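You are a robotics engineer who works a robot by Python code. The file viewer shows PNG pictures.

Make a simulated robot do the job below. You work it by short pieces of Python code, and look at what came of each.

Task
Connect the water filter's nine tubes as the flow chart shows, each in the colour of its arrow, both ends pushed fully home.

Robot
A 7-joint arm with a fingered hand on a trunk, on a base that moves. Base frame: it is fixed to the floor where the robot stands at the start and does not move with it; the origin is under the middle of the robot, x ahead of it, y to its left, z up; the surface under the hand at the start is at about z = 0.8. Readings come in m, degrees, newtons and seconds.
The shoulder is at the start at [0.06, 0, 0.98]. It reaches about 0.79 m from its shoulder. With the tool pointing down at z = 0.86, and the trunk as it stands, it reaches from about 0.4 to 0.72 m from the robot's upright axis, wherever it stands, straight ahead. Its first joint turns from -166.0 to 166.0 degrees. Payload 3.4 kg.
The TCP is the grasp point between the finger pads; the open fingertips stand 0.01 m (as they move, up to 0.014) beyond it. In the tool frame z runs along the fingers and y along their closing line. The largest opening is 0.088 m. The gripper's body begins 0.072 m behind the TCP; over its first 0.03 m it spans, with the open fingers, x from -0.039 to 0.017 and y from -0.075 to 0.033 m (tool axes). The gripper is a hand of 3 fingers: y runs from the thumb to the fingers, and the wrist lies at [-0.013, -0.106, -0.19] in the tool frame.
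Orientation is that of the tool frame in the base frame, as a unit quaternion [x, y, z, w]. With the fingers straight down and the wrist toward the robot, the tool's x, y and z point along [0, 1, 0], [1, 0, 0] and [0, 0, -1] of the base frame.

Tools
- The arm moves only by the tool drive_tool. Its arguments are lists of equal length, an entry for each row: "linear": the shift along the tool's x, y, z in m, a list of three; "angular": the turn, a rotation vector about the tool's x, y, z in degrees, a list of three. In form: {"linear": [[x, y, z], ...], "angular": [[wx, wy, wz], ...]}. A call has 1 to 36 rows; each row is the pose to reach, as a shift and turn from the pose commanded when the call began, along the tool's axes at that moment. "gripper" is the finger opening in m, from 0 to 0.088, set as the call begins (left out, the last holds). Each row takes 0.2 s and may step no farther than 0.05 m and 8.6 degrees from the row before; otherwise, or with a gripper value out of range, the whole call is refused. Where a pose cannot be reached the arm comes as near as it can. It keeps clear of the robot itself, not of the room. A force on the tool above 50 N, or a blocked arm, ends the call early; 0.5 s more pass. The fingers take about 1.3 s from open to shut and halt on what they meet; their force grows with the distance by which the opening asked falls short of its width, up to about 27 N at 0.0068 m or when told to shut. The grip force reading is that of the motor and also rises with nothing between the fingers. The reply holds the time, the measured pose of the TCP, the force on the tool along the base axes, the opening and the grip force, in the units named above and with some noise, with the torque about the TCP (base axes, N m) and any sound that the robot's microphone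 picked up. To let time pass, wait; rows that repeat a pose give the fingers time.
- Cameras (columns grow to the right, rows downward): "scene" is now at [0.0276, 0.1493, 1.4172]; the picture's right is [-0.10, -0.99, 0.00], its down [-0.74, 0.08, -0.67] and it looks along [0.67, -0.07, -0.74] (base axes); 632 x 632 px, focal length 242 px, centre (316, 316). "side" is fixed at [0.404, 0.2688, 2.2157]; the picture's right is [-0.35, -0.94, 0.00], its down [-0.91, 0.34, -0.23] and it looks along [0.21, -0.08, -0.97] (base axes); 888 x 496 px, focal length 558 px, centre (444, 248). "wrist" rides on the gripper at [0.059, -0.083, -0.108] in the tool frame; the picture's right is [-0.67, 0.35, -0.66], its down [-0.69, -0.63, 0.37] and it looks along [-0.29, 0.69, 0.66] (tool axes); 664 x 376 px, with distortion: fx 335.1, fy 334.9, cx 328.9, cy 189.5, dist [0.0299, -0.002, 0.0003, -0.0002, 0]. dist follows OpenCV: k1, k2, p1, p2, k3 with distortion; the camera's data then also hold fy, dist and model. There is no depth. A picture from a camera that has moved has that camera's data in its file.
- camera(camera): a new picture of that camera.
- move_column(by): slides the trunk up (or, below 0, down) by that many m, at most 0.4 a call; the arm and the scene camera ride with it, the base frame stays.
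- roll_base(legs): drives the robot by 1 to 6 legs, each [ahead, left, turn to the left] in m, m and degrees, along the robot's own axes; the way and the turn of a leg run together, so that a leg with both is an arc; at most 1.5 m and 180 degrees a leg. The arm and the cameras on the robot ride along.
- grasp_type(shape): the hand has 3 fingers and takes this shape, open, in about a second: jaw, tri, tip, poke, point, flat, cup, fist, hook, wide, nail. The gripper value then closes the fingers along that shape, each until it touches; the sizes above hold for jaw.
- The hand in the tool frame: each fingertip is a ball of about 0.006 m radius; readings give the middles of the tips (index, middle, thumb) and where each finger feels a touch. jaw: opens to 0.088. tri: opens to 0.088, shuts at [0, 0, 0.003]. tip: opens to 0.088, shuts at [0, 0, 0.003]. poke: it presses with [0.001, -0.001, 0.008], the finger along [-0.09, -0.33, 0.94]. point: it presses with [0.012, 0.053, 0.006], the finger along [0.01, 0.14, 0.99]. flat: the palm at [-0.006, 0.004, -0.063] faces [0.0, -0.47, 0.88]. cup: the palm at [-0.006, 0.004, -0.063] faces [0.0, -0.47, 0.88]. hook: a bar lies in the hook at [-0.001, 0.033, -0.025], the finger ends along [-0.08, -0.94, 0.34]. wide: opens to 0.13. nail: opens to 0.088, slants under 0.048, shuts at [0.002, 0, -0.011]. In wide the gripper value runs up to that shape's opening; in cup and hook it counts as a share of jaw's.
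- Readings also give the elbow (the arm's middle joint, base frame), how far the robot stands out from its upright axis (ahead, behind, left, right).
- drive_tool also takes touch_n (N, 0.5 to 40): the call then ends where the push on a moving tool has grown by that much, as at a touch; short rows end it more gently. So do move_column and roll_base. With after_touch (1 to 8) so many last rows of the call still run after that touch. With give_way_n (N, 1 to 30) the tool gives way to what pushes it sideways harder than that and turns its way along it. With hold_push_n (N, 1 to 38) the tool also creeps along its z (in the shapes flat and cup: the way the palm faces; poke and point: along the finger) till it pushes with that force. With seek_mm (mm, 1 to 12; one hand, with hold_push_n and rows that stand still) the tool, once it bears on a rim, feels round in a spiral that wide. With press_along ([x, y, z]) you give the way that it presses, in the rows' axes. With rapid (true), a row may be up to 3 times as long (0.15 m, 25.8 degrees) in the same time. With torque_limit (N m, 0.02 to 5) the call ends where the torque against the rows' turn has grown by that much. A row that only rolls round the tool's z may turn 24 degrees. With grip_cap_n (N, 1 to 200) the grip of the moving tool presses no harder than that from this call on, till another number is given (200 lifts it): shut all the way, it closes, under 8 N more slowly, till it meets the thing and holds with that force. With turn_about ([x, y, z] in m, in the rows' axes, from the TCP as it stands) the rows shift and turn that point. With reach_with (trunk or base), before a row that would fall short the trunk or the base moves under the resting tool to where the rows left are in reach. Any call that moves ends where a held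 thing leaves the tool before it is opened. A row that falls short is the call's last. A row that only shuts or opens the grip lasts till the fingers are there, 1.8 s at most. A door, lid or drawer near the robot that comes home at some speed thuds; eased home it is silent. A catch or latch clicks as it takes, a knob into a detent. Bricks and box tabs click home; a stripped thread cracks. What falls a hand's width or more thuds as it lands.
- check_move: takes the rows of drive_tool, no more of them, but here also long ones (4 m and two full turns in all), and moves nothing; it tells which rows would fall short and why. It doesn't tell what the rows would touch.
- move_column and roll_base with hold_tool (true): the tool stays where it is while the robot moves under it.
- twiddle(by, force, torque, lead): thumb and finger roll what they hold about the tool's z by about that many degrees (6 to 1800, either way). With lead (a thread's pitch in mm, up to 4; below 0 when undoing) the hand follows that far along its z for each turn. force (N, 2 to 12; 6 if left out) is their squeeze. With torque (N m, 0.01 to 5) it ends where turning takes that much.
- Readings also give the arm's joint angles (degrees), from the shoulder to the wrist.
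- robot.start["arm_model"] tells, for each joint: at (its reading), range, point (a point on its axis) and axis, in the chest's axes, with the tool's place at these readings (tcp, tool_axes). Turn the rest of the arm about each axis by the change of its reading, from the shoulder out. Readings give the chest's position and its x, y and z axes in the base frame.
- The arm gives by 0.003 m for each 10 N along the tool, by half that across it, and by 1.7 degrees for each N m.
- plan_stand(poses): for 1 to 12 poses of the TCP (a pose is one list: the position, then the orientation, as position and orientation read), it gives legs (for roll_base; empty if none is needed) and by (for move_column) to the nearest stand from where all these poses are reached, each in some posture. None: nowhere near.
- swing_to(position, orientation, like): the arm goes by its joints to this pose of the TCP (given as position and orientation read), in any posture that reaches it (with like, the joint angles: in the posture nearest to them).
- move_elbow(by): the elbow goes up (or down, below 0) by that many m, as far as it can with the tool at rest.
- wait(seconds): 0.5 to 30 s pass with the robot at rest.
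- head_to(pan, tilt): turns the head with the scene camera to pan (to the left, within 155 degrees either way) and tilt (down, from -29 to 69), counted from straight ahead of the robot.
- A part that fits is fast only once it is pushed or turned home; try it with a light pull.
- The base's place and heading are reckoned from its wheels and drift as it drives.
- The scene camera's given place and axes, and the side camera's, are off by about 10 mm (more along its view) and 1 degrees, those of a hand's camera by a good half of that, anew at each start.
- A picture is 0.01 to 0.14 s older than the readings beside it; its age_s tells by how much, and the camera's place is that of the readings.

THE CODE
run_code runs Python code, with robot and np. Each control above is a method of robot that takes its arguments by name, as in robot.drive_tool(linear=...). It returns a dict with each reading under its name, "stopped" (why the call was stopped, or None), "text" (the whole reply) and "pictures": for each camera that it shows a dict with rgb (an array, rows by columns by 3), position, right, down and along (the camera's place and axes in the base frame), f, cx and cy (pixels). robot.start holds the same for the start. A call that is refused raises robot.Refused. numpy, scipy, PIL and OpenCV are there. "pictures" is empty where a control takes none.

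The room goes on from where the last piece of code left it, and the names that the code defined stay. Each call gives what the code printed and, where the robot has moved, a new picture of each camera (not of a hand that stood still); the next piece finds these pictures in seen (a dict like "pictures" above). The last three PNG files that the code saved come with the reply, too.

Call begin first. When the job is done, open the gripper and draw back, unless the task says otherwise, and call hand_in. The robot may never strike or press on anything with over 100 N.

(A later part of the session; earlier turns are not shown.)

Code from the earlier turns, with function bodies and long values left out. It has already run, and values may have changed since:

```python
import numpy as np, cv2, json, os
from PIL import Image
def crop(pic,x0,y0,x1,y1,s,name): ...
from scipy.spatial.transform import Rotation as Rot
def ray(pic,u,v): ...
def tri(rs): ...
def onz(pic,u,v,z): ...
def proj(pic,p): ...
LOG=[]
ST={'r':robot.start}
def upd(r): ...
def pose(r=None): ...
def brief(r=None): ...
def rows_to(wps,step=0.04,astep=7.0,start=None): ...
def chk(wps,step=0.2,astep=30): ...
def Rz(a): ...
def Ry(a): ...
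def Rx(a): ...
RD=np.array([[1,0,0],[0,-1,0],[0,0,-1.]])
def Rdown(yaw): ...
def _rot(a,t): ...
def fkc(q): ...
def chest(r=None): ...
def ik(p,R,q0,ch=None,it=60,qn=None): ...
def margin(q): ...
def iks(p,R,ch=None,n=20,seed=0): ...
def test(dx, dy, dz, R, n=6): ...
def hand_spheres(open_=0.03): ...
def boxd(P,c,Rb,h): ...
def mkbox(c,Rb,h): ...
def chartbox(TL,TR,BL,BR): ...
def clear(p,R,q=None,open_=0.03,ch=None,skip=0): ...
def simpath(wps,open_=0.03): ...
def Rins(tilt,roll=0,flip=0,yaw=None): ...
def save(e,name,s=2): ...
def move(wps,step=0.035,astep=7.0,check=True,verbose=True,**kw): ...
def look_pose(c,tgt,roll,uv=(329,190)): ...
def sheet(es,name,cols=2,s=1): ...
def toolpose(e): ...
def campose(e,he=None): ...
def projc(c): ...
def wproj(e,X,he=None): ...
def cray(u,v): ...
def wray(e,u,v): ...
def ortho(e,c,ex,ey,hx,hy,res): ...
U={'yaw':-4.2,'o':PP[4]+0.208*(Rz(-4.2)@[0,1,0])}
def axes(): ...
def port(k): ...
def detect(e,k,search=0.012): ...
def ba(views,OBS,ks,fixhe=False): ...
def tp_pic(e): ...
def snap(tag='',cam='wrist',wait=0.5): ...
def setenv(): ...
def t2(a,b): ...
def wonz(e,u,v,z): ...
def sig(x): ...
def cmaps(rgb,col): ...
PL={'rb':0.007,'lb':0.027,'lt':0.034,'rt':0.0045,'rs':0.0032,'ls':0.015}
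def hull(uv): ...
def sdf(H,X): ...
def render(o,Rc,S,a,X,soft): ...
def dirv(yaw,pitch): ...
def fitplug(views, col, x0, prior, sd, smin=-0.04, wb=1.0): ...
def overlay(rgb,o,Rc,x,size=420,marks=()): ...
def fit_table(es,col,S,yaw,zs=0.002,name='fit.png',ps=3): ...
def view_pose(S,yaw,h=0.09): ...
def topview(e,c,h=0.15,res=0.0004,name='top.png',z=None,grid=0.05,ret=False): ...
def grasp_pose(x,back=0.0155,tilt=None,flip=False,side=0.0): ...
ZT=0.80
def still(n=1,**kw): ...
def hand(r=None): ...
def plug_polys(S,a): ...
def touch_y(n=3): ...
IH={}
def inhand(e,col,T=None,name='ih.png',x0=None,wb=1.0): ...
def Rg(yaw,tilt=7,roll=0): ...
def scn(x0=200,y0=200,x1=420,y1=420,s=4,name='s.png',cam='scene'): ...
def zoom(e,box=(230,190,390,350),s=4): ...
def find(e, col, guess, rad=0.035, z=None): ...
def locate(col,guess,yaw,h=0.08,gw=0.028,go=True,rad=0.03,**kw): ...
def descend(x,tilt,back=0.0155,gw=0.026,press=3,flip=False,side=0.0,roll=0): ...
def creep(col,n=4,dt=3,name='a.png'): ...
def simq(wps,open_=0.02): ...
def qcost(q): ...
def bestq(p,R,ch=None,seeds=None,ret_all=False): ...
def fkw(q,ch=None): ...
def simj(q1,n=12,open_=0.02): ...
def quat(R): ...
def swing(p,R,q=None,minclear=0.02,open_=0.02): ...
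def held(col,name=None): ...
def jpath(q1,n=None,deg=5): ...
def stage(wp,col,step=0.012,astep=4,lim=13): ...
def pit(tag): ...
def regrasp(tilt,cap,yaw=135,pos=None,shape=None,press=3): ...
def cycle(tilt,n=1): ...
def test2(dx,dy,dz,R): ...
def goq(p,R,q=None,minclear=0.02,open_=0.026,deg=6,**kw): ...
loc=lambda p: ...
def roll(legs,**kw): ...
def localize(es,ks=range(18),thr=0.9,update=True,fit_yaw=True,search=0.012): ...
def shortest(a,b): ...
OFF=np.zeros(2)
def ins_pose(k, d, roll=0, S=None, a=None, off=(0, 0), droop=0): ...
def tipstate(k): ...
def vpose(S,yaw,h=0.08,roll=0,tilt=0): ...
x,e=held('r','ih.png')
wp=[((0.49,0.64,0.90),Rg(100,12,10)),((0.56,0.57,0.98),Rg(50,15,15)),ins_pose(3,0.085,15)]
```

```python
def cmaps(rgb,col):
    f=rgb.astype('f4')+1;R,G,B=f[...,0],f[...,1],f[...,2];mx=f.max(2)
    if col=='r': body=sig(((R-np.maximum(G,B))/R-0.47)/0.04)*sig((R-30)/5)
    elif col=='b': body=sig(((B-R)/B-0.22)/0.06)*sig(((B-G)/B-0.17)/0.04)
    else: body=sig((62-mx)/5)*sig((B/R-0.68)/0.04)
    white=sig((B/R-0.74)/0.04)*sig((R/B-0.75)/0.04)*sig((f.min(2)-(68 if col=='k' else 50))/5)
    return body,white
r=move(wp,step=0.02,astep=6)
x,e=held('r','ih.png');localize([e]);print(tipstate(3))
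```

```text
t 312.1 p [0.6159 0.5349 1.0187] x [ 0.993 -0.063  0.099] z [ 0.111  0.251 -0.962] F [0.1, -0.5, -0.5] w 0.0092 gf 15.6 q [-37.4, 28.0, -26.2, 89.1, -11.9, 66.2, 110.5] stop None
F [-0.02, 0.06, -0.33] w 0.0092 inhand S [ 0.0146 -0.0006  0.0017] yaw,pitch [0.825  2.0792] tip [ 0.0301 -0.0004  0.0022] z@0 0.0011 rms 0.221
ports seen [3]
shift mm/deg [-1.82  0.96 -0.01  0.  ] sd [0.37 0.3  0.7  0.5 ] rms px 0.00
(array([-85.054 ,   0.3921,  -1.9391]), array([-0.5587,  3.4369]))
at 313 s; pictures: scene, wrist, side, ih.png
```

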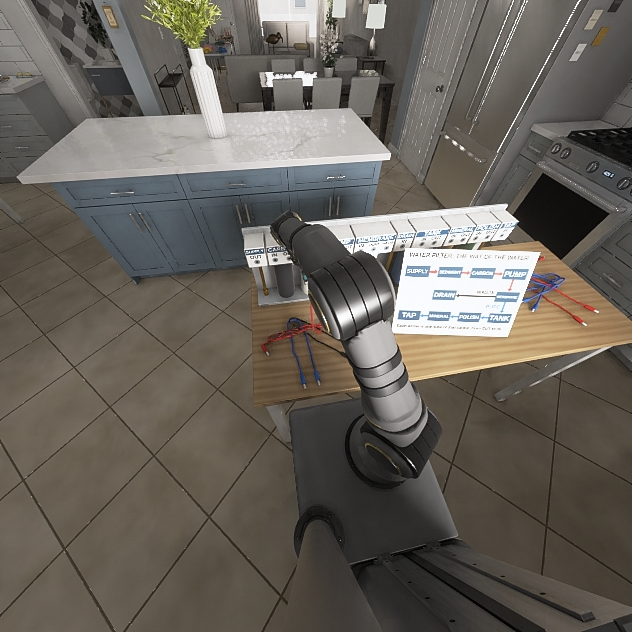

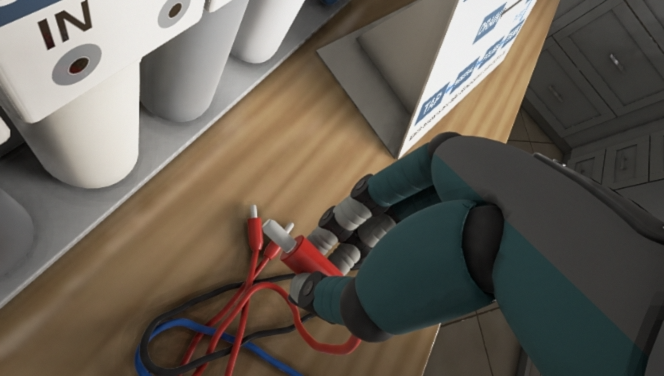

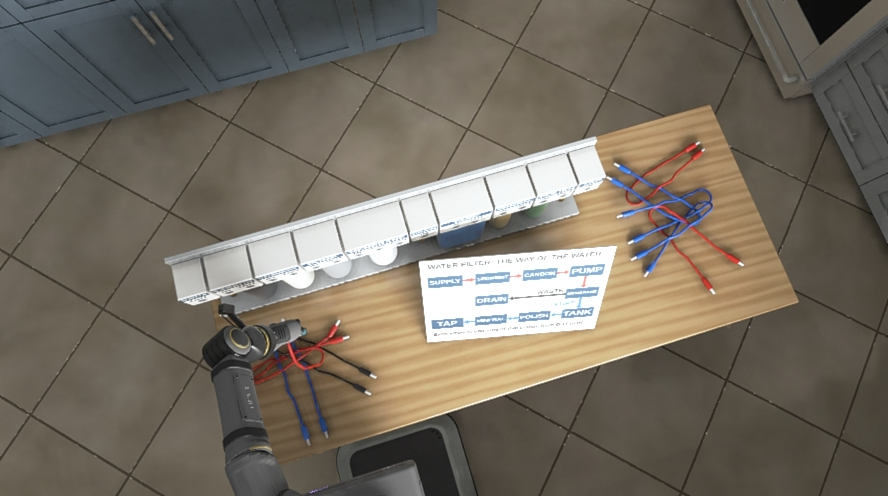

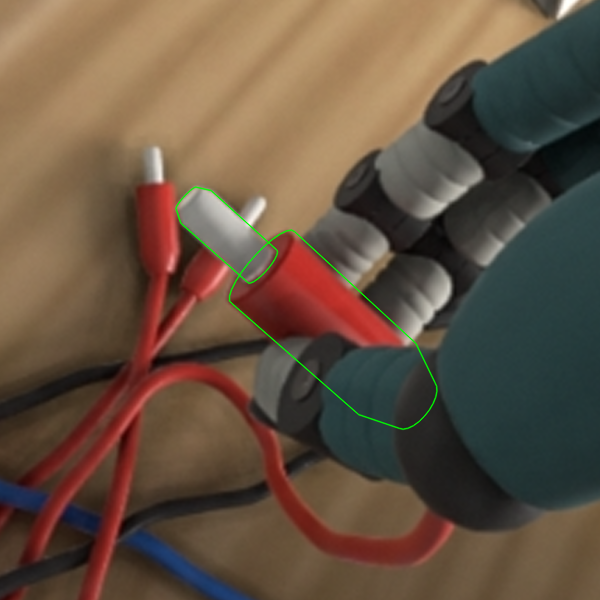

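```python
RL=15
move(ins_pose(3,0.03,RL),step=0.02);x,e=held('r','ih.png');print(tipstate(3))
move(ins_pose(3,0.005,RL),step=0.01);print(tipstate(3))
r=move(ins_pose(3,-0.008,RL),step=0.001,touch_n=3);print(tipstate(3),r.get('heard'));hand()
r=upd(robot.wait(seconds=0.5));print(r['mean force'],r['ft_torque'])
scn(250,220,350,320,8);
```

```text
t 314.3 p [0.6724 0.5318 1.0242] x [ 0.997 -0.056  0.045] z [ 0.058  0.258 -0.964] F [0.1, 0.3, -1.6] w 0.0092 gf 16.2 q [-28.8, 42.6, -23.7, 64.8, -6.3, 76.9, 102.7] stop None
F [-0.01, 0.25, -0.34] w 0.0092 inhand S [ 0.014  -0.0004  0.0028] yaw,pitch [1.0419 1.5156] tip [ 0.0295 -0.0001  0.0032] z@0 0.0024 rms 0.200
(array([-28.8475,   0.6225,   0.7953]), array([-0.5066,  0.8415]))
t 316.0 p [0.6957 0.5281 1.0233] x [ 0.998 -0.048  0.03 ] z [ 0.041  0.257 -0.966] F [0.2, 1.2, -0.6] w 0.0092 gf 15.9 q [-24.8, 50.1, -22.7, 51.6, -4.7, 82.5, 100.1] stop None
(array([-5.6158, -1.3964, -0.4506]), array([-0.0478, -0.0166]))
t 319.5 p [0.7078 0.5285 1.0244] x [ 0.998 -0.048  0.03 ] z [ 0.041  0.257 -0.966] F [-0.7, -1.8, -1.9] w 0.0093 gf 16.2 q [-22.9, 54.5, -22.2, 43.9, -4.0, 85.6, 99.5] stop stopped in row 14: the force on the tool changed by as much as was asked; the commanded pose now lies on the row's line, as far along as the tool got
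(array([ 6.4404, -0.2931,  0.6494]), array([-0.0478, -0.0166])) None
w 0.0093 gf 16.2 tips [[0.0036, 0.0099, 0.0029], [-0.0098, 0.0088, 0.0028], [-0.0014, -0.0107, 0.0024]] touch [[0.0035, 0.0063, 0.0029], [-0.0098, 0.0057, 0.0029], [-0.0006, -0.0066, 0.0015]] stop stopped in row 14: the force on the tool changed by as much as was asked; the commanded pose now lies on the row's line, as far along as the tool got snd []
[-1.11, -1.33, -1.18] [-0.03, 0.03, -0.04]
at 320 s; pictures: scene, wrist, side, ih.png, s.png
```

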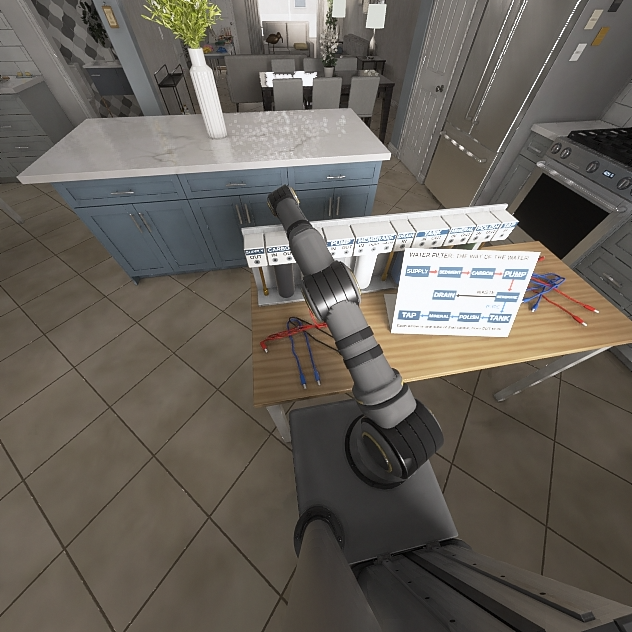

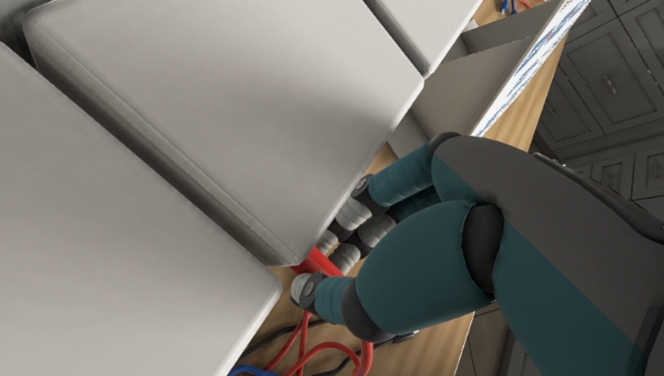

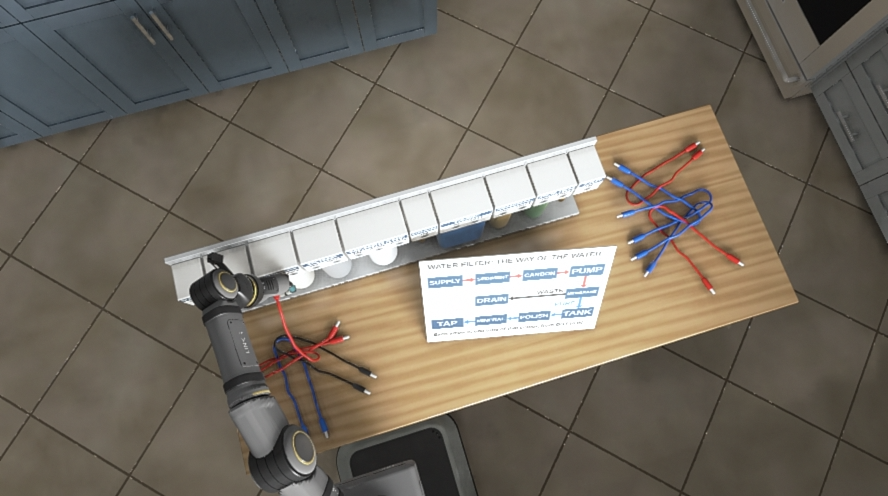

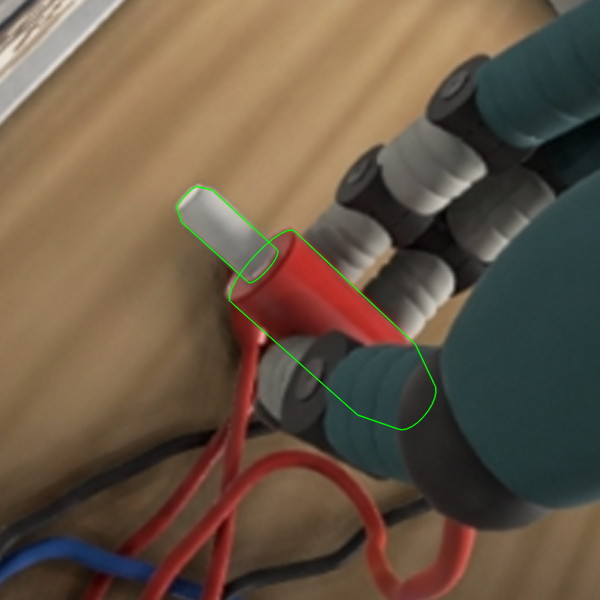

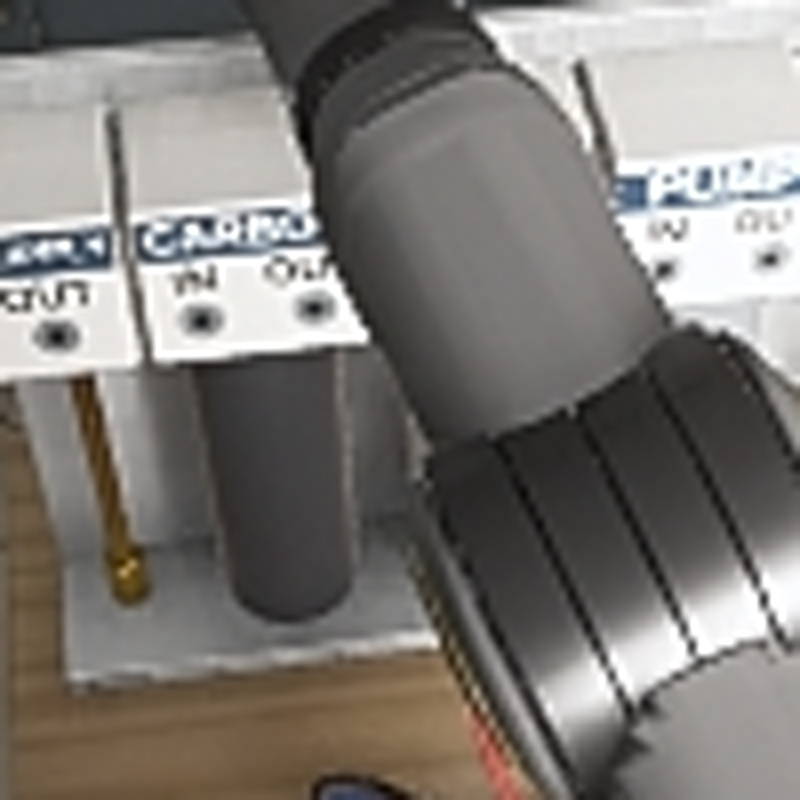

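```python
def rel(dw,n=1,hold=2,**kw):
    # shift by dw (world) from the commanded pose
    R=pose()[1];d=R.T@np.array(dw,float)
    lin=[(d*(i+1)/n).tolist() for i in range(n)]+[d.tolist()]*hold
    return upd(robot.drive_tool(linear=lin,angular=[[0,0,0]]*len(lin),**kw))
def Fnvz(r=None):
    r=r or ST['r'];F=np.array(r.get('mean force') or r['wrist_force']);return np.array([F@a for a in axes()])
def rep(k,tag=''):
    r=ST['r'];t=r.get('touch');print(tag,'tip',tipstate(k)[0].round(1),'F',Fnvz().round(1),'gf',r['finger_force'],'heard',r.get('heard'),'tx',None if not t else [None if a is None else round(a[0]*1000,1) for a in t],r['stopped'] or '')
N,V,Z=axes()
rel(-V*0.0005-Z*0.0005,hold=3);rep(3)
for i in range(7):
    r=rel(N*0.002,2,3);rep(3)
    if abs(Fnvz()[0])>14 or r.get('heard'): break
```

```text
tip [ 6.3 -0.2  0.3] F [-0.4 -0.5 -0.3] gf 16.0 heard None tx [4.1, -9.4, -1.2] 
 tip [ 6.7 -0.5  0.7] F [-2.7 -0.6 -0.8] gf 15.8 heard None tx [3.9, -10.0, -1.9] 
 tip [ 9.4 -0.7 -0.3] F [-3.6 -1.2 -0.5] gf 16.0 heard None tx [4.7, -10.1, -1.4] 
 tip [ 9.9 -0.2 -0.9] F [-3.5 -0.5 -0.7] gf 15.7 heard None tx [3.9, -9.7, -1.4] 
 tip [11.2 -1.1  0.3] F [-6.4 -1.4 -0.4] gf 16.2 heard None tx [4.1, -9.6, -0.4] 
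 tip [12.3 -0.2  0.4] F [-8.6 -0.9 -0.6] gf 15.4 heard None tx [4.2, -9.3, -1.8] 
 tip [14.3  0.6 -0.4] F [-11.7  -2.   -0.7] gf 15.8 heard None tx [4.1, -9.1, -1.6] 
 tip [18.2  0.4  0.4] F [-12.1  -2.1  -0.4] gf 15.8 heard snap tx [4.2, -10.0, -1.6]
at 329 s; pictures: scene, wrist, side
```

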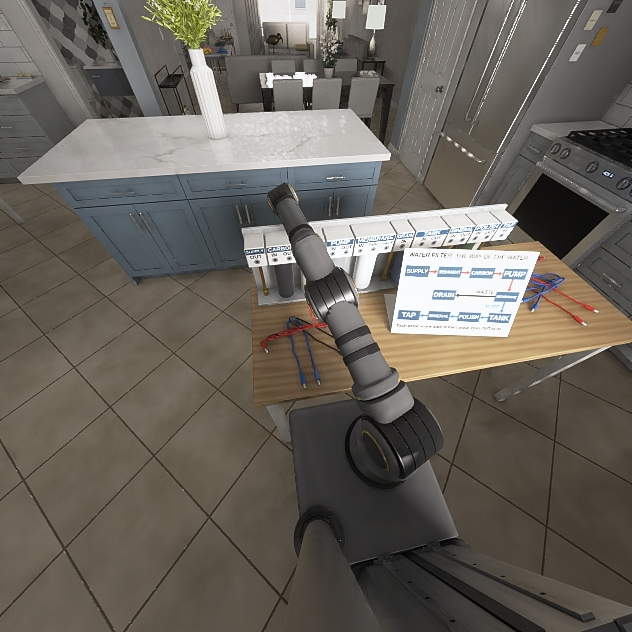

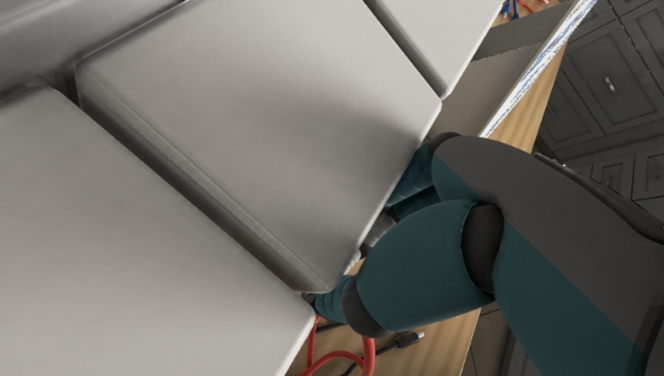

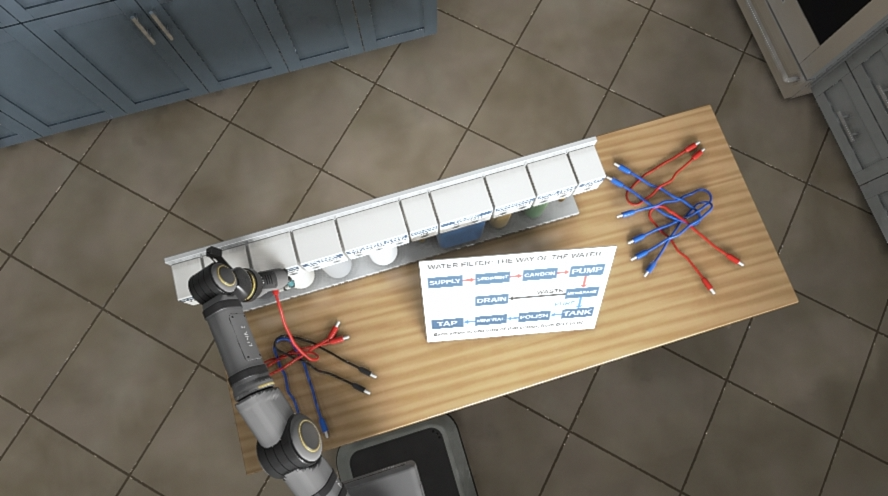

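```python
rel(N*0.0015,1,3);rep(3,'more')
rel(-N*0.004,2,3);rep(3,'back')
rel(-N*0.002,2,3);rep(3,'back')
rel(-N*0.001,1,3);rep(3,'back')
```

```text
more tip [18.4 -0.5  1.1] F [-14.8  -1.6  -0.9] gf 16.2 heard None tx [3.7, -9.5, -1.2] 
back tip [17.3  0.2 -0.1] F [-3.1 -0.6  1.6] gf 16.1 heard None tx [4.3, -10.5, -0.2] 
back tip [15.8 -0.2 -0.6] F [ 0.8 -1.1  2.2] gf 16.1 heard None tx [4.8, -10.1, -0.2] 
back tip [15.3 -0.3 -0.5] F [ 4.4 -0.3  1.8] gf 16.3 heard None tx [5.2, -9.8, 0.3]
at 333 s; pictures: scene, wrist, side
```

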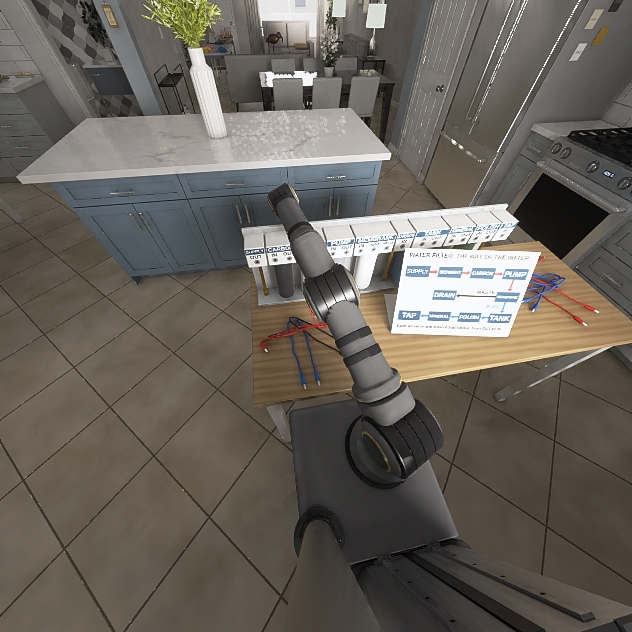

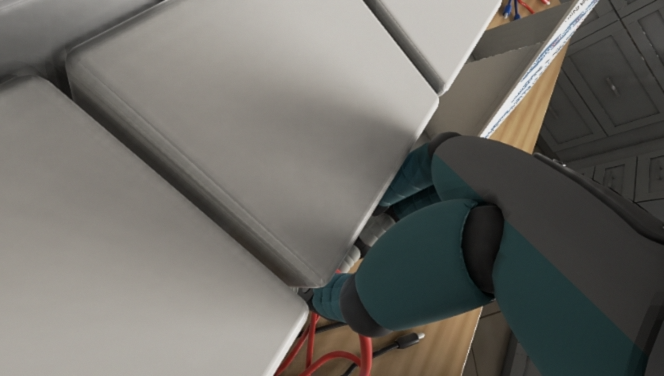

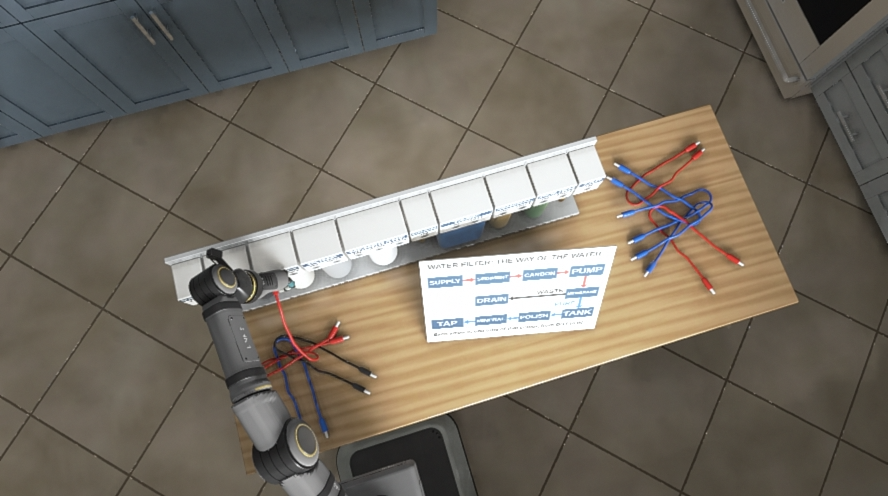

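```python
rel(N*0.0013,1,1)
def release(k,gw=0.026,view=True,name='a.png',dview=0.075):
    N,V,Z=axes();still(3,gripper=gw);p1,R1=pose()
    r=move([(p1-N*0.004-R1[:,2]*0.004,None),(p1-N*0.012-R1[:,2]*0.03,None)],step=0.01,verbose=False,touch_n=5)
    if view: return inspect(k,name,dview)
def inspect(k,name='a.png',dview=0.075,up=0.025):
    N,V,Z=axes();R=Rg(U['yaw'],18,0)
    w=(port(k)-N*dview+Z*up+V*0.01,R);s=simpath([w],0.026);assert min(s[0].values())>0.004,s
    move(w,verbose=False);e=snap('insp');seat(e,k,name);return e
def seat(e,k,name='a.png',col=None):
    N,V,Z=axes();o,Rc=campose(e);x=np.r_[port(k),U['yaw'],0]
    a=overlay(e['pic']['rgb'],o,Rc,np.r_[port(k)-N*0.0,U['yaw'],0],500)
    c=projc((port(k)-N*0.008-o)@Rc);h=0.045*335/((port(k)-o)@Rc)[2];s=500/(2*h)
    b=cv2.warpAffine(e['pic']['rgb'],np.array([[s,0,250-s*(c[0]-0.5)-0.5],[0,s,250-s*(c[1]-0.5)-0.5]]),(500,500),flags=cv2.INTER_CUBIC)
    if name: Image.fromarray(np.hstack([a,b])).save(name)
    return b
e=release(3)
```

```text
at 339 s; pictures: scene, wrist, side, a.png
```

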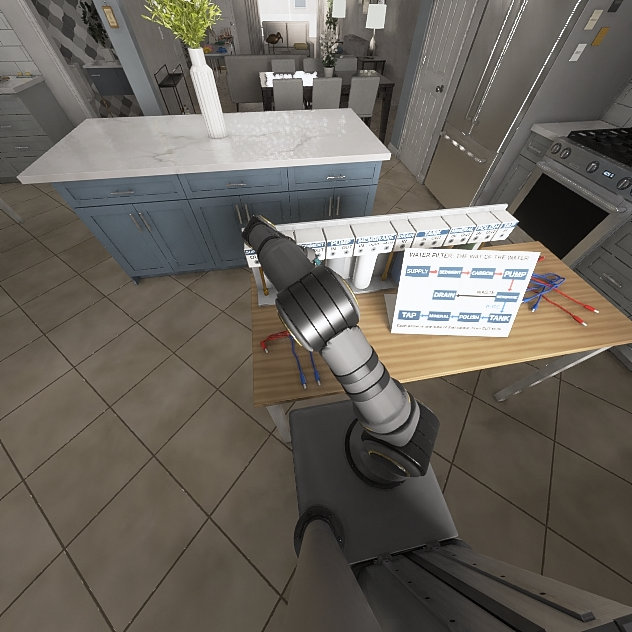

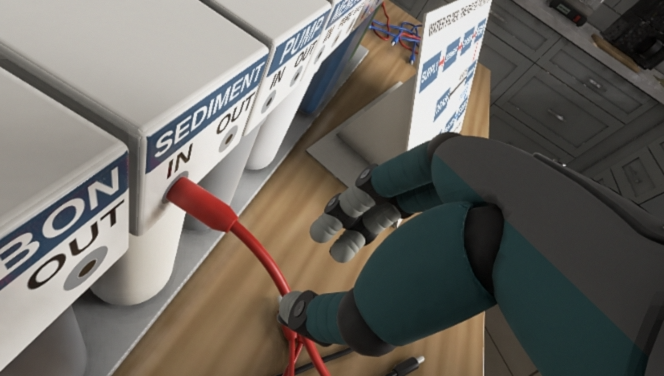

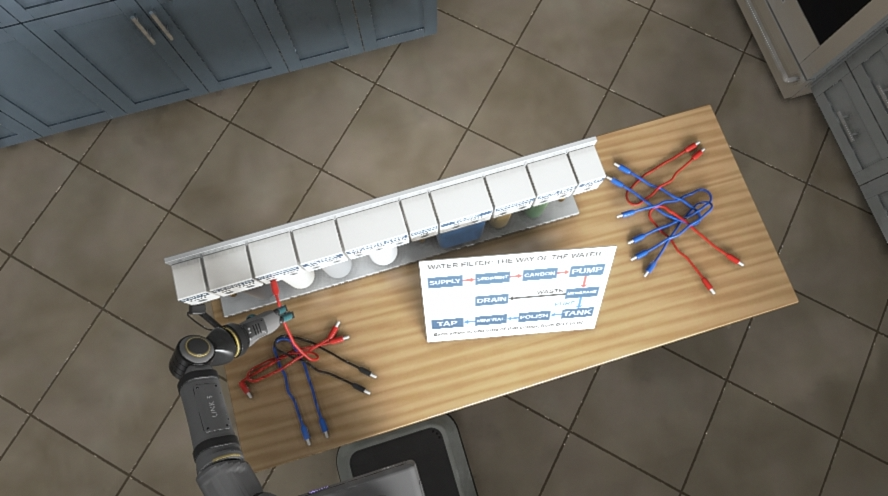

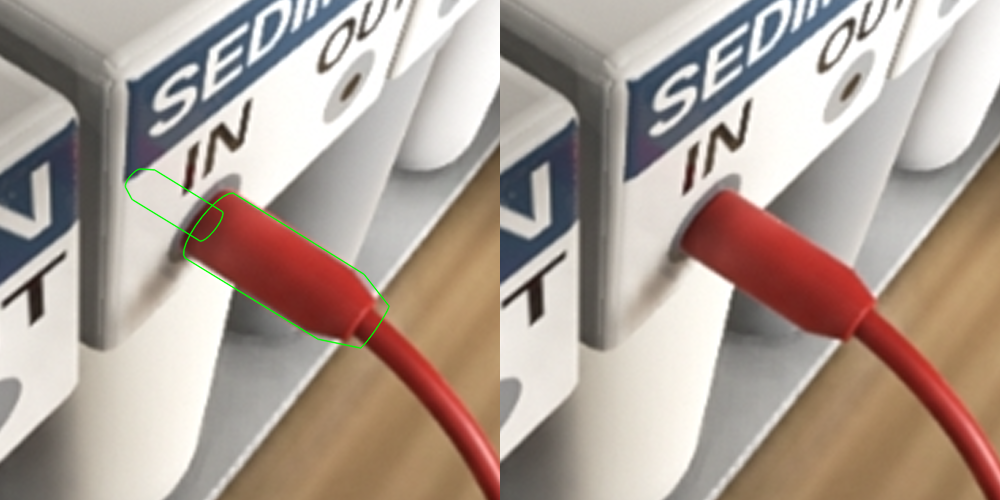

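```python
DONE={3:'r'}
move(((0.60,0.50,1.10),Rg(25,20,0)))
roll([[0,0.19,0]])
move(((0.625,0.64,1.05),Rg(25,20,0)),verbose=False);e=snap('ports');localize([e]);cp,cR=chest();print(cR.T@(port(0)-cp))
goq(*vpose((0.53,0.70),130,0.13,15))
e=snap('B');topview(e,(0.57,0.64),0.17,0.0004)
```

```text
t 340.5 p [0.5996 0.5003 1.102 ] x [0.851 0.401 0.338] z [ 0.308  0.139 -0.941] F [1.0, 1.0, 0.1] w 0.0249 gf 0.1 q [-54.5, 1.1, -37.6, 112.9, -44.5, 49.1, 110.3] stop None
roll stop: None None
chest [0.1093 0.6768 1.1094] hdg -3.07
ports seen [0, 1, 2, 4, 5, 6, 7, 8, 9]
shift mm/deg [ 2.63 -3.31  0.01  0.07] sd [0.15 0.15 0.17 0.04] rms px 0.10
[ 0.6317  0.0358 -0.088 ]
t 352.0 p [0.5474 0.6545 0.944 ] x [-0.64   0.768 -0.004] z [-0.191 -0.165 -0.968] F [-0.9, 0.1, 0.0] w 0.0249 gf 0.0 q [8.2, 16.1, 1.1, 119.0, 30.5, 33.9, -74.0] stop None
at 352 s; pictures: scene, wrist, side, top.png
```

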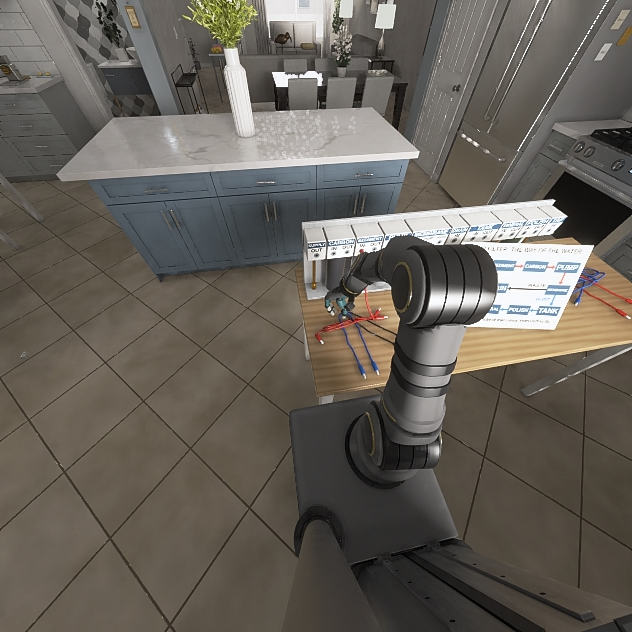

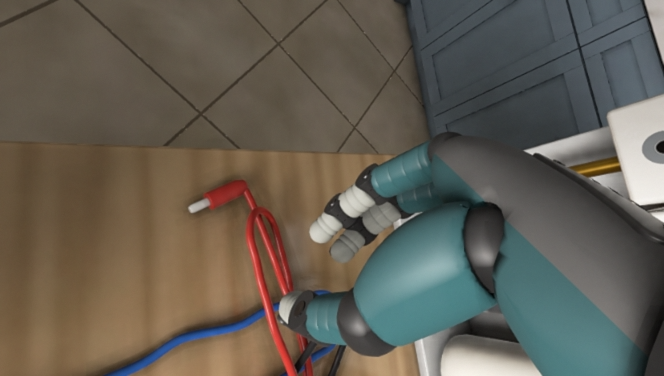

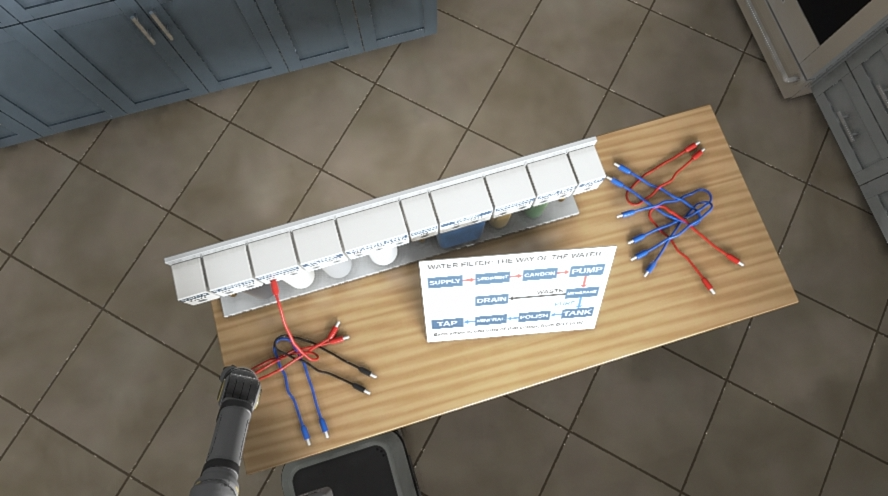

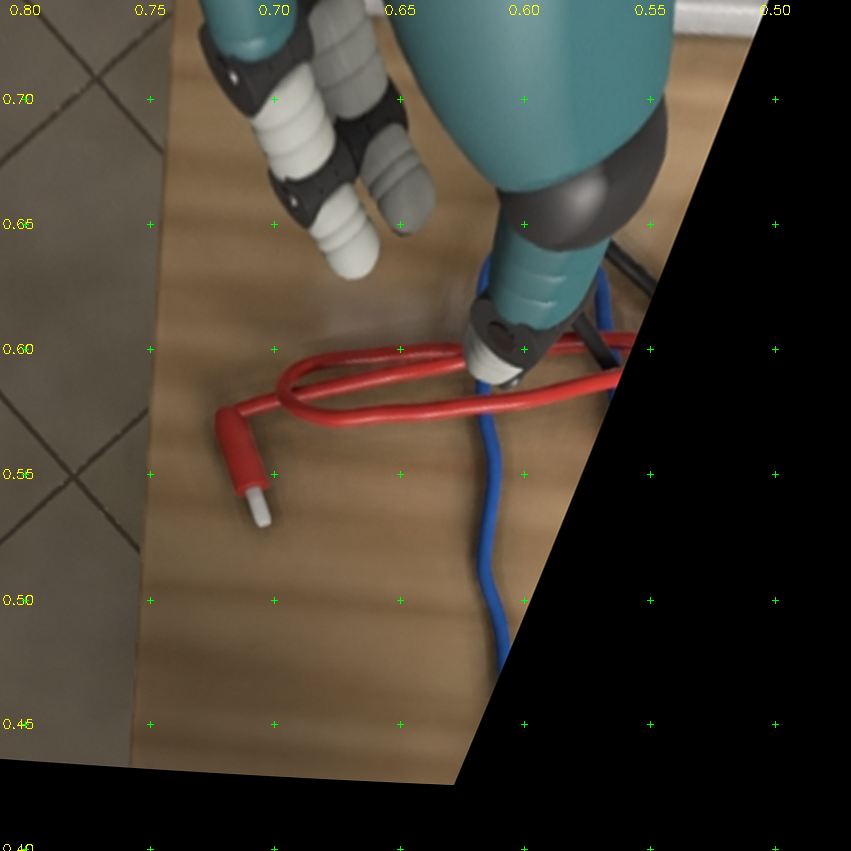

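```python
def descend(x,tilt=3,back=0.0155,gw=0.026,press=3,flip=False,side=0.0,hov=0.035):
    p,R=grasp_pose(x,back,tilt,flip,side);p[2]=ZT+0.010
    move([(p+[0,0,hov],R)],gripper=gw,verbose=False);move((p+[0,0,0.009],R),verbose=False)
    for i in range(2):
        r=move((p+[0,0,-0.008],R),step=0.002,touch_n=press,verbose=False)
        if pose()[0][2]<ZT+0.0122: break
    print('dev',((pose()[0]-p)*1000).round(1),r.get('touch'));return r
def grab(col,cap=16,lift=0.015):
    still(3,gripper=0.0,grip_cap_n=cap);move((pose()[0]+[0,0,lift],None),verbose=False);IH.clear();return held(col,'ih.png')
w=vpose((0.543,0.709),195,0.075,8);print(simpath([w],0.026));move(w)
x=locate('r',(0.543,0.709),197,go=False)
descend(x,3);x,e=grab('r')
wp=[((0.575,0.70,0.89),Rg(150,5,5)),((0.59,0.69,0.96),Rg(90,10,15)),((0.605,0.685,1.0),Rg(40,10,10)),ins_pose(0,0.085,10)]
simq(wp+[ins_pose(0,-0.018,10)])
```

```text
({'table': 0.0777, 'unit': 0.0563, 'chart': 0.3335}, 0.0, array([  12.,   44.,   13.,   89.,   21.,   59., -123.]), 29.7)
t 354.9 p [0.5902 0.7047 0.8837] x [-0.966 -0.258  0.006] z [ 0.03  -0.137 -0.99 ] F [-0.7, -0.5, 0.7] w 0.0249 gf 0.1 q [11.3, 44.4, 12.2, 89.4, 21.6, 59.4, -122.8] stop None
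found [   1.8819    0.544     0.709  -162.    ]
plug [   0.5436    0.7093    0.8056 -162.7382   -1.5999] rms 0.185
t 358.9 p [0.5595 0.714  0.8162] x [-0.954 -0.294  0.057] z [-0.054 -0.018 -0.998] F [1.2, 0.1, 3.0] w 0.0254 gf 0.1 q [14.9, 55.7, 14.5, 88.3, 23.5, 58.4, -130.1] stop stopped in row 5: the force on the tool changed by as much as was asked; the commanded pose now lies on the row's line, as far along as the tool got
t 360.8 p [0.5592 0.7139 0.8161] x [-0.954 -0.296  0.052] z [-0.047 -0.021 -0.999] F [1.5, 0.5, 1.8] w 0.0267 gf 0.1 q [15.0, 55.5, 14.6, 88.6, 23.4, 58.1, -130.2] stop stopped in row 4: the force on the tool changed by as much as was asked; the commanded pose now lies on the row's line, as far along as the tool got
dev [ 0.6 -0.   6.1] None
F [-0.18, 0.38, 0.11] w 0.0092 inhand S [ 0.012  -0.0001 -0.0007] yaw,pitch [ -0.2825 -17.9096] tip [ 0.0267 -0.0002 -0.0055] z@0 0.0032 rms 0.112
   [0.575 0.7   0.89 ] [  17.   34.   12.  109.   42.   39. -102.] e 0.0000 {'table': 0.0302, 'unit': 0.0715, 'chart': 0.3125}
   [0.59 0.69 0.96] [ -9.  18. -11. 114.  27.  29. -22.] e 0.0000 {'table': 0.088, 'unit': 0.0945, 'chart': 0.3282}
   [0.605 0.685 1.   ] [-50.  15. -44. 115. -13.  32.  69.] e 0.0000 {'table': 0.1533, 'unit': 0.0943, 'chart': 0.3906}
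   [0.6302 0.6845 1.0245] [-33.  51. -41.  60.   3.  94.  83.] e 0.0000 {'table': 0.1934, 'unit': 0.0401, 'chart': 0.3928}
   [0.733  0.6786 1.0245] [-19.  69. -41.  25.  11. 105.  81.] e 0.0470 {'table': 0.2154, 'unit': -0.0212, 'chart': 0.3998}
at 364 s; pictures: scene, wrist, side, fit.png, ih.png
```

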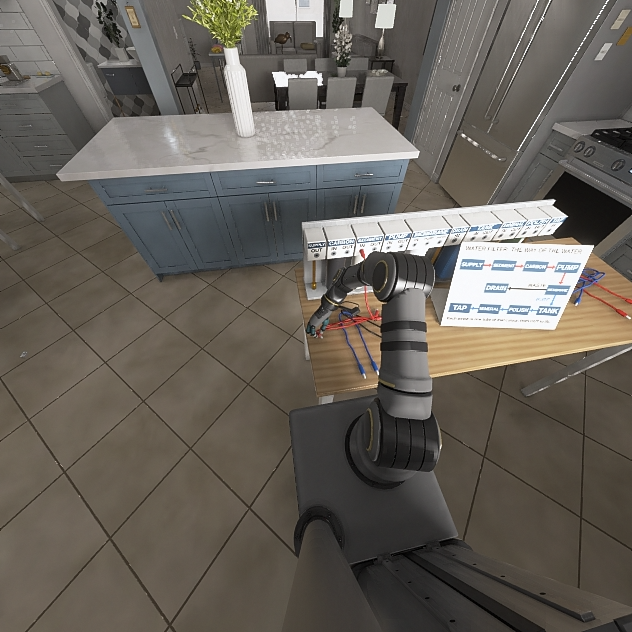

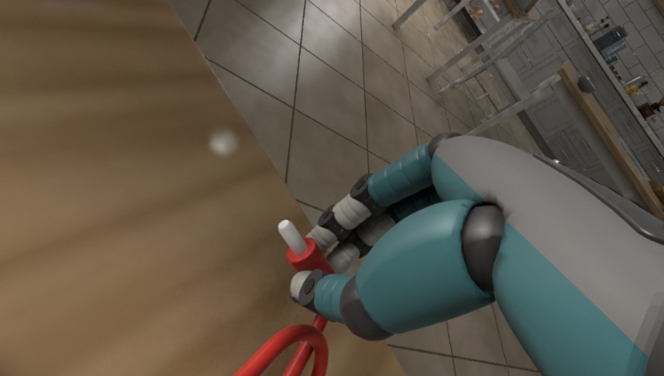

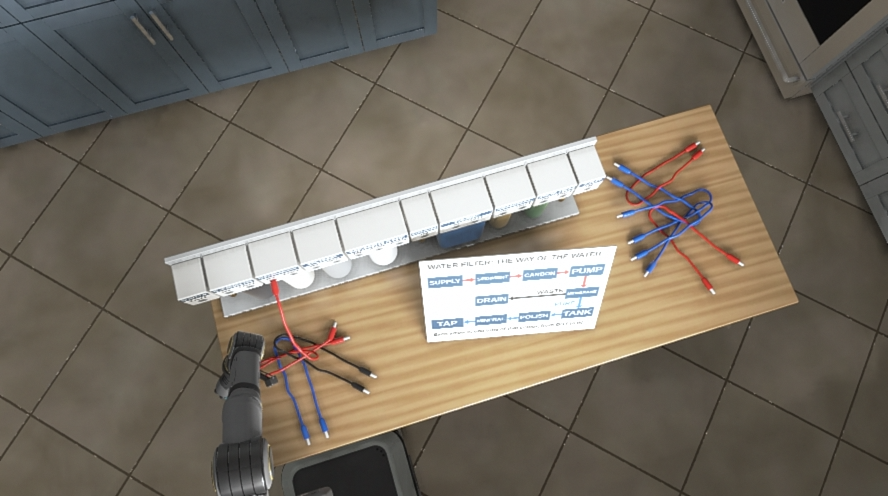

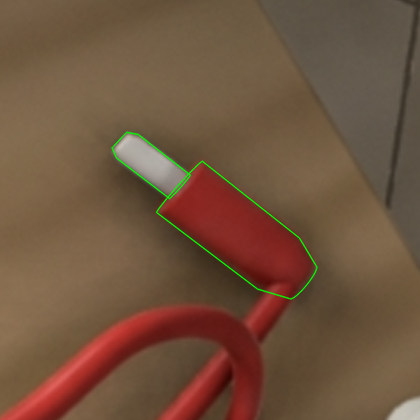

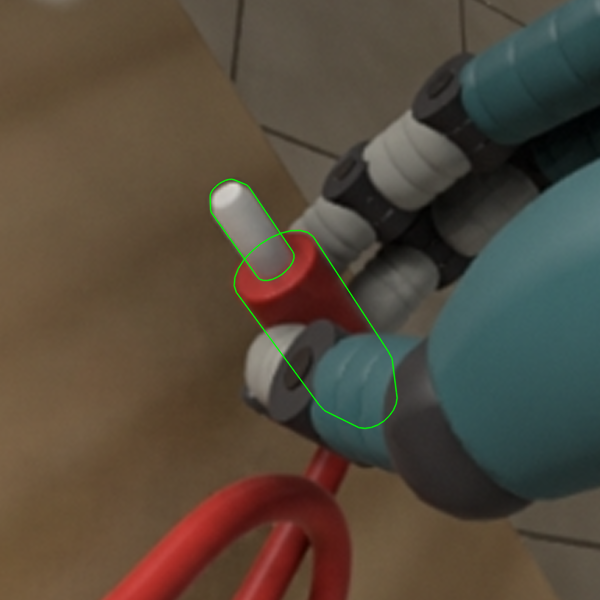

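```python
def putdown(xy,yaw,z=0.815,tilt=0):
    r=move(((xy[0],xy[1],pose()[0][2]),Rg(yaw,tilt)),step=0.015,verbose=False)
    r=move(((xy[0],xy[1],z),None),step=0.004,touch_n=3,verbose=False)
    still(3,gripper=0.028);move((pose()[0]+[0,0,0.03],None),verbose=False)
putdown((0.515,0.705),165,0.816)
move(vpose((0.50,0.71),165,0.075,8))
x=locate('r',(0.50,0.71),165,go=False);topview(LOG[-1],(0.53,0.69),0.08,0.0004)
```

```text
t 370.2 p [0.5376 0.6809 0.8862] x [-0.966  0.259  0.002] z [-0.037 -0.132 -0.991] F [0.2, 0.3, 0.4] w 0.028 gf 0.1 q [22.5, 30.1, 15.8, 114.9, 34.5, 39.8, -114.4] stop None
found [ 0.8048  0.532   0.7045 12.    ]
plug [ 0.5396  0.7104  0.7919  4.6294 21.1963] rms 0.666
at 371 s; pictures: scene, wrist, side, fit.png, top.png
```

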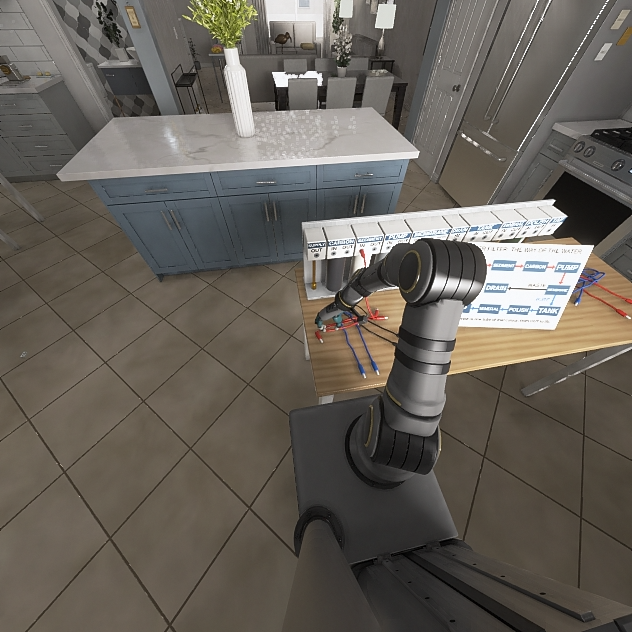

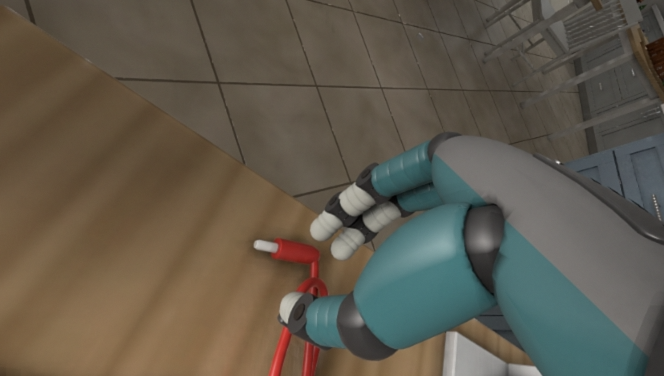

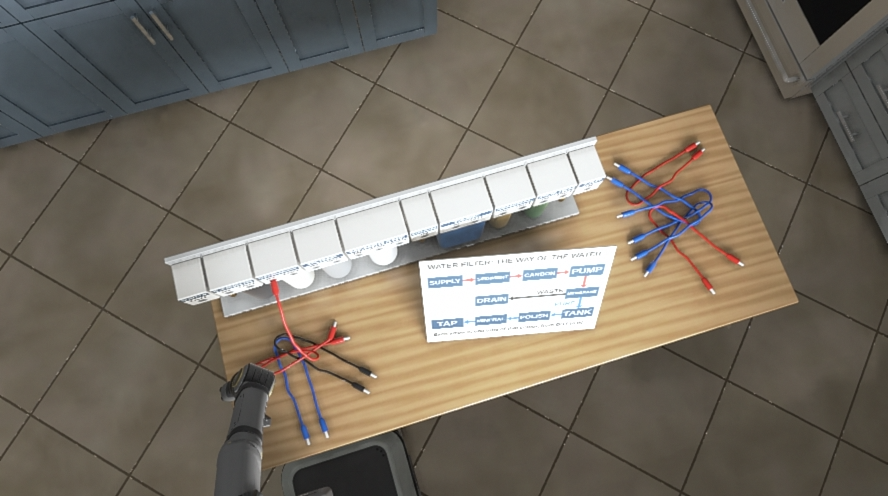

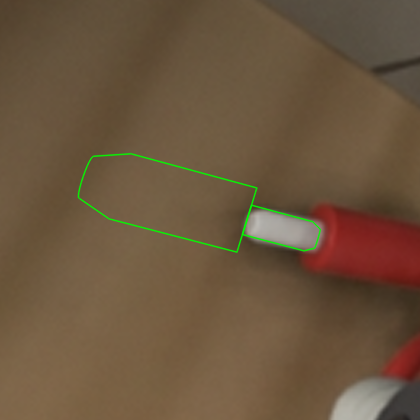

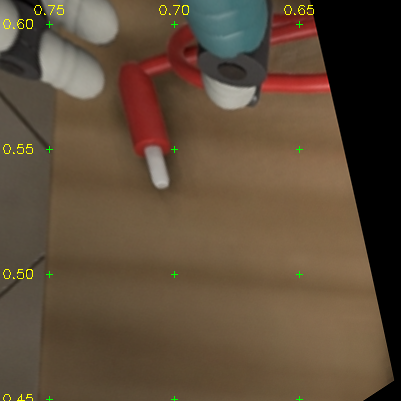

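```python
x=locate('r',(0.549,0.709),195,go=False)
descend(x,0,back=0.011,gw=0.024);x,e=grab('r',lift=0.008)
es=[e]
for w in[((0.545,0.715,0.822),Rg(165,0)),((0.535,0.72,0.822),Rg(135,0))]:
    move(w,step=0.01);x,e=held('r');es.append(e)
sheet(es,'a.png',2)
```

```text
found [   1.8018    0.5505    0.7085 -168.    ]
plug [   0.55      0.7086    0.8061 -166.62     -0.7296] rms 0.201
t 375.8 p [0.5625 0.7104 0.8151] x [-0.973 -0.23  -0.006] z [ 0.006  0.001 -1.   ] F [-0.7, -1.3, 2.2] w 0.0257 gf 0.0 q [19.2, 54.2, 17.3, 92.8, 25.2, 52.5, -132.2] stop stopped in row 6: the force on the tool changed by as much as was asked; the commanded pose now lies on the row's line, as far along as the tool got
t 377.0 p [0.5626 0.7106 0.8152] x [-0.973 -0.231 -0.007] z [ 0.008 -0.003 -1.   ] F [-1.5, 0.1, 1.8] w 0.0233 gf 0.1 q [19.1, 54.1, 17.4, 92.9, 25.1, 52.3, -132.0] stop stopped in row 3: the force on the tool changed by as much as was asked; the commanded pose now lies on the row's line, as far along as the tool got
dev [ 1.9 -0.5  5.2] None
F [0.16, -0.29, 0.13] w 0.007 inhand S [ 0.0092 -0.0009 -0.0016] yaw,pitch [  0.0094 -21.4072] tip [ 0.0236 -0.0009 -0.0073] z@0 0.0020 rms 0.096
t 381.9 p [0.5444 0.713  0.8223] x [-0.967  0.256 -0.001] z [-0.001 -0.004 -1.   ] F [-0.2, 0.0, -0.8] w 0.007 gf 15.3 q [27.8, 45.5, 22.8, 111.8, 42.1, 31.9, -127.1] stop None
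F [0.26, -0.01, -0.14] w 0.007 inhand S [ 0.0091 -0.001  -0.0018] yaw,pitch [  0.011  -21.6198] tip [ 0.0235 -0.001  -0.0075] z@0 0.0018 rms 0.083
t 384.1 p [0.5349 0.7224 0.8223] x [-0.705  0.709  0.001] z [-0.003 -0.001 -1.   ] F [0.6, -0.2, 0.2] w 0.007 gf 15.9 q [56.4, 56.1, 52.9, 127.7, 67.8, -7.0, -141.1] stop None
F [0.13, -0.2, -0.31] w 0.007 inhand S [ 0.0089 -0.0007 -0.0016] yaw,pitch [  0.1719 -21.9162] tip [ 0.0232 -0.0007 -0.0074] z@0 0.0020 rms 0.080
at 385 s; pictures: scene, wrist, side, fit.png, ih.png, a.png
```

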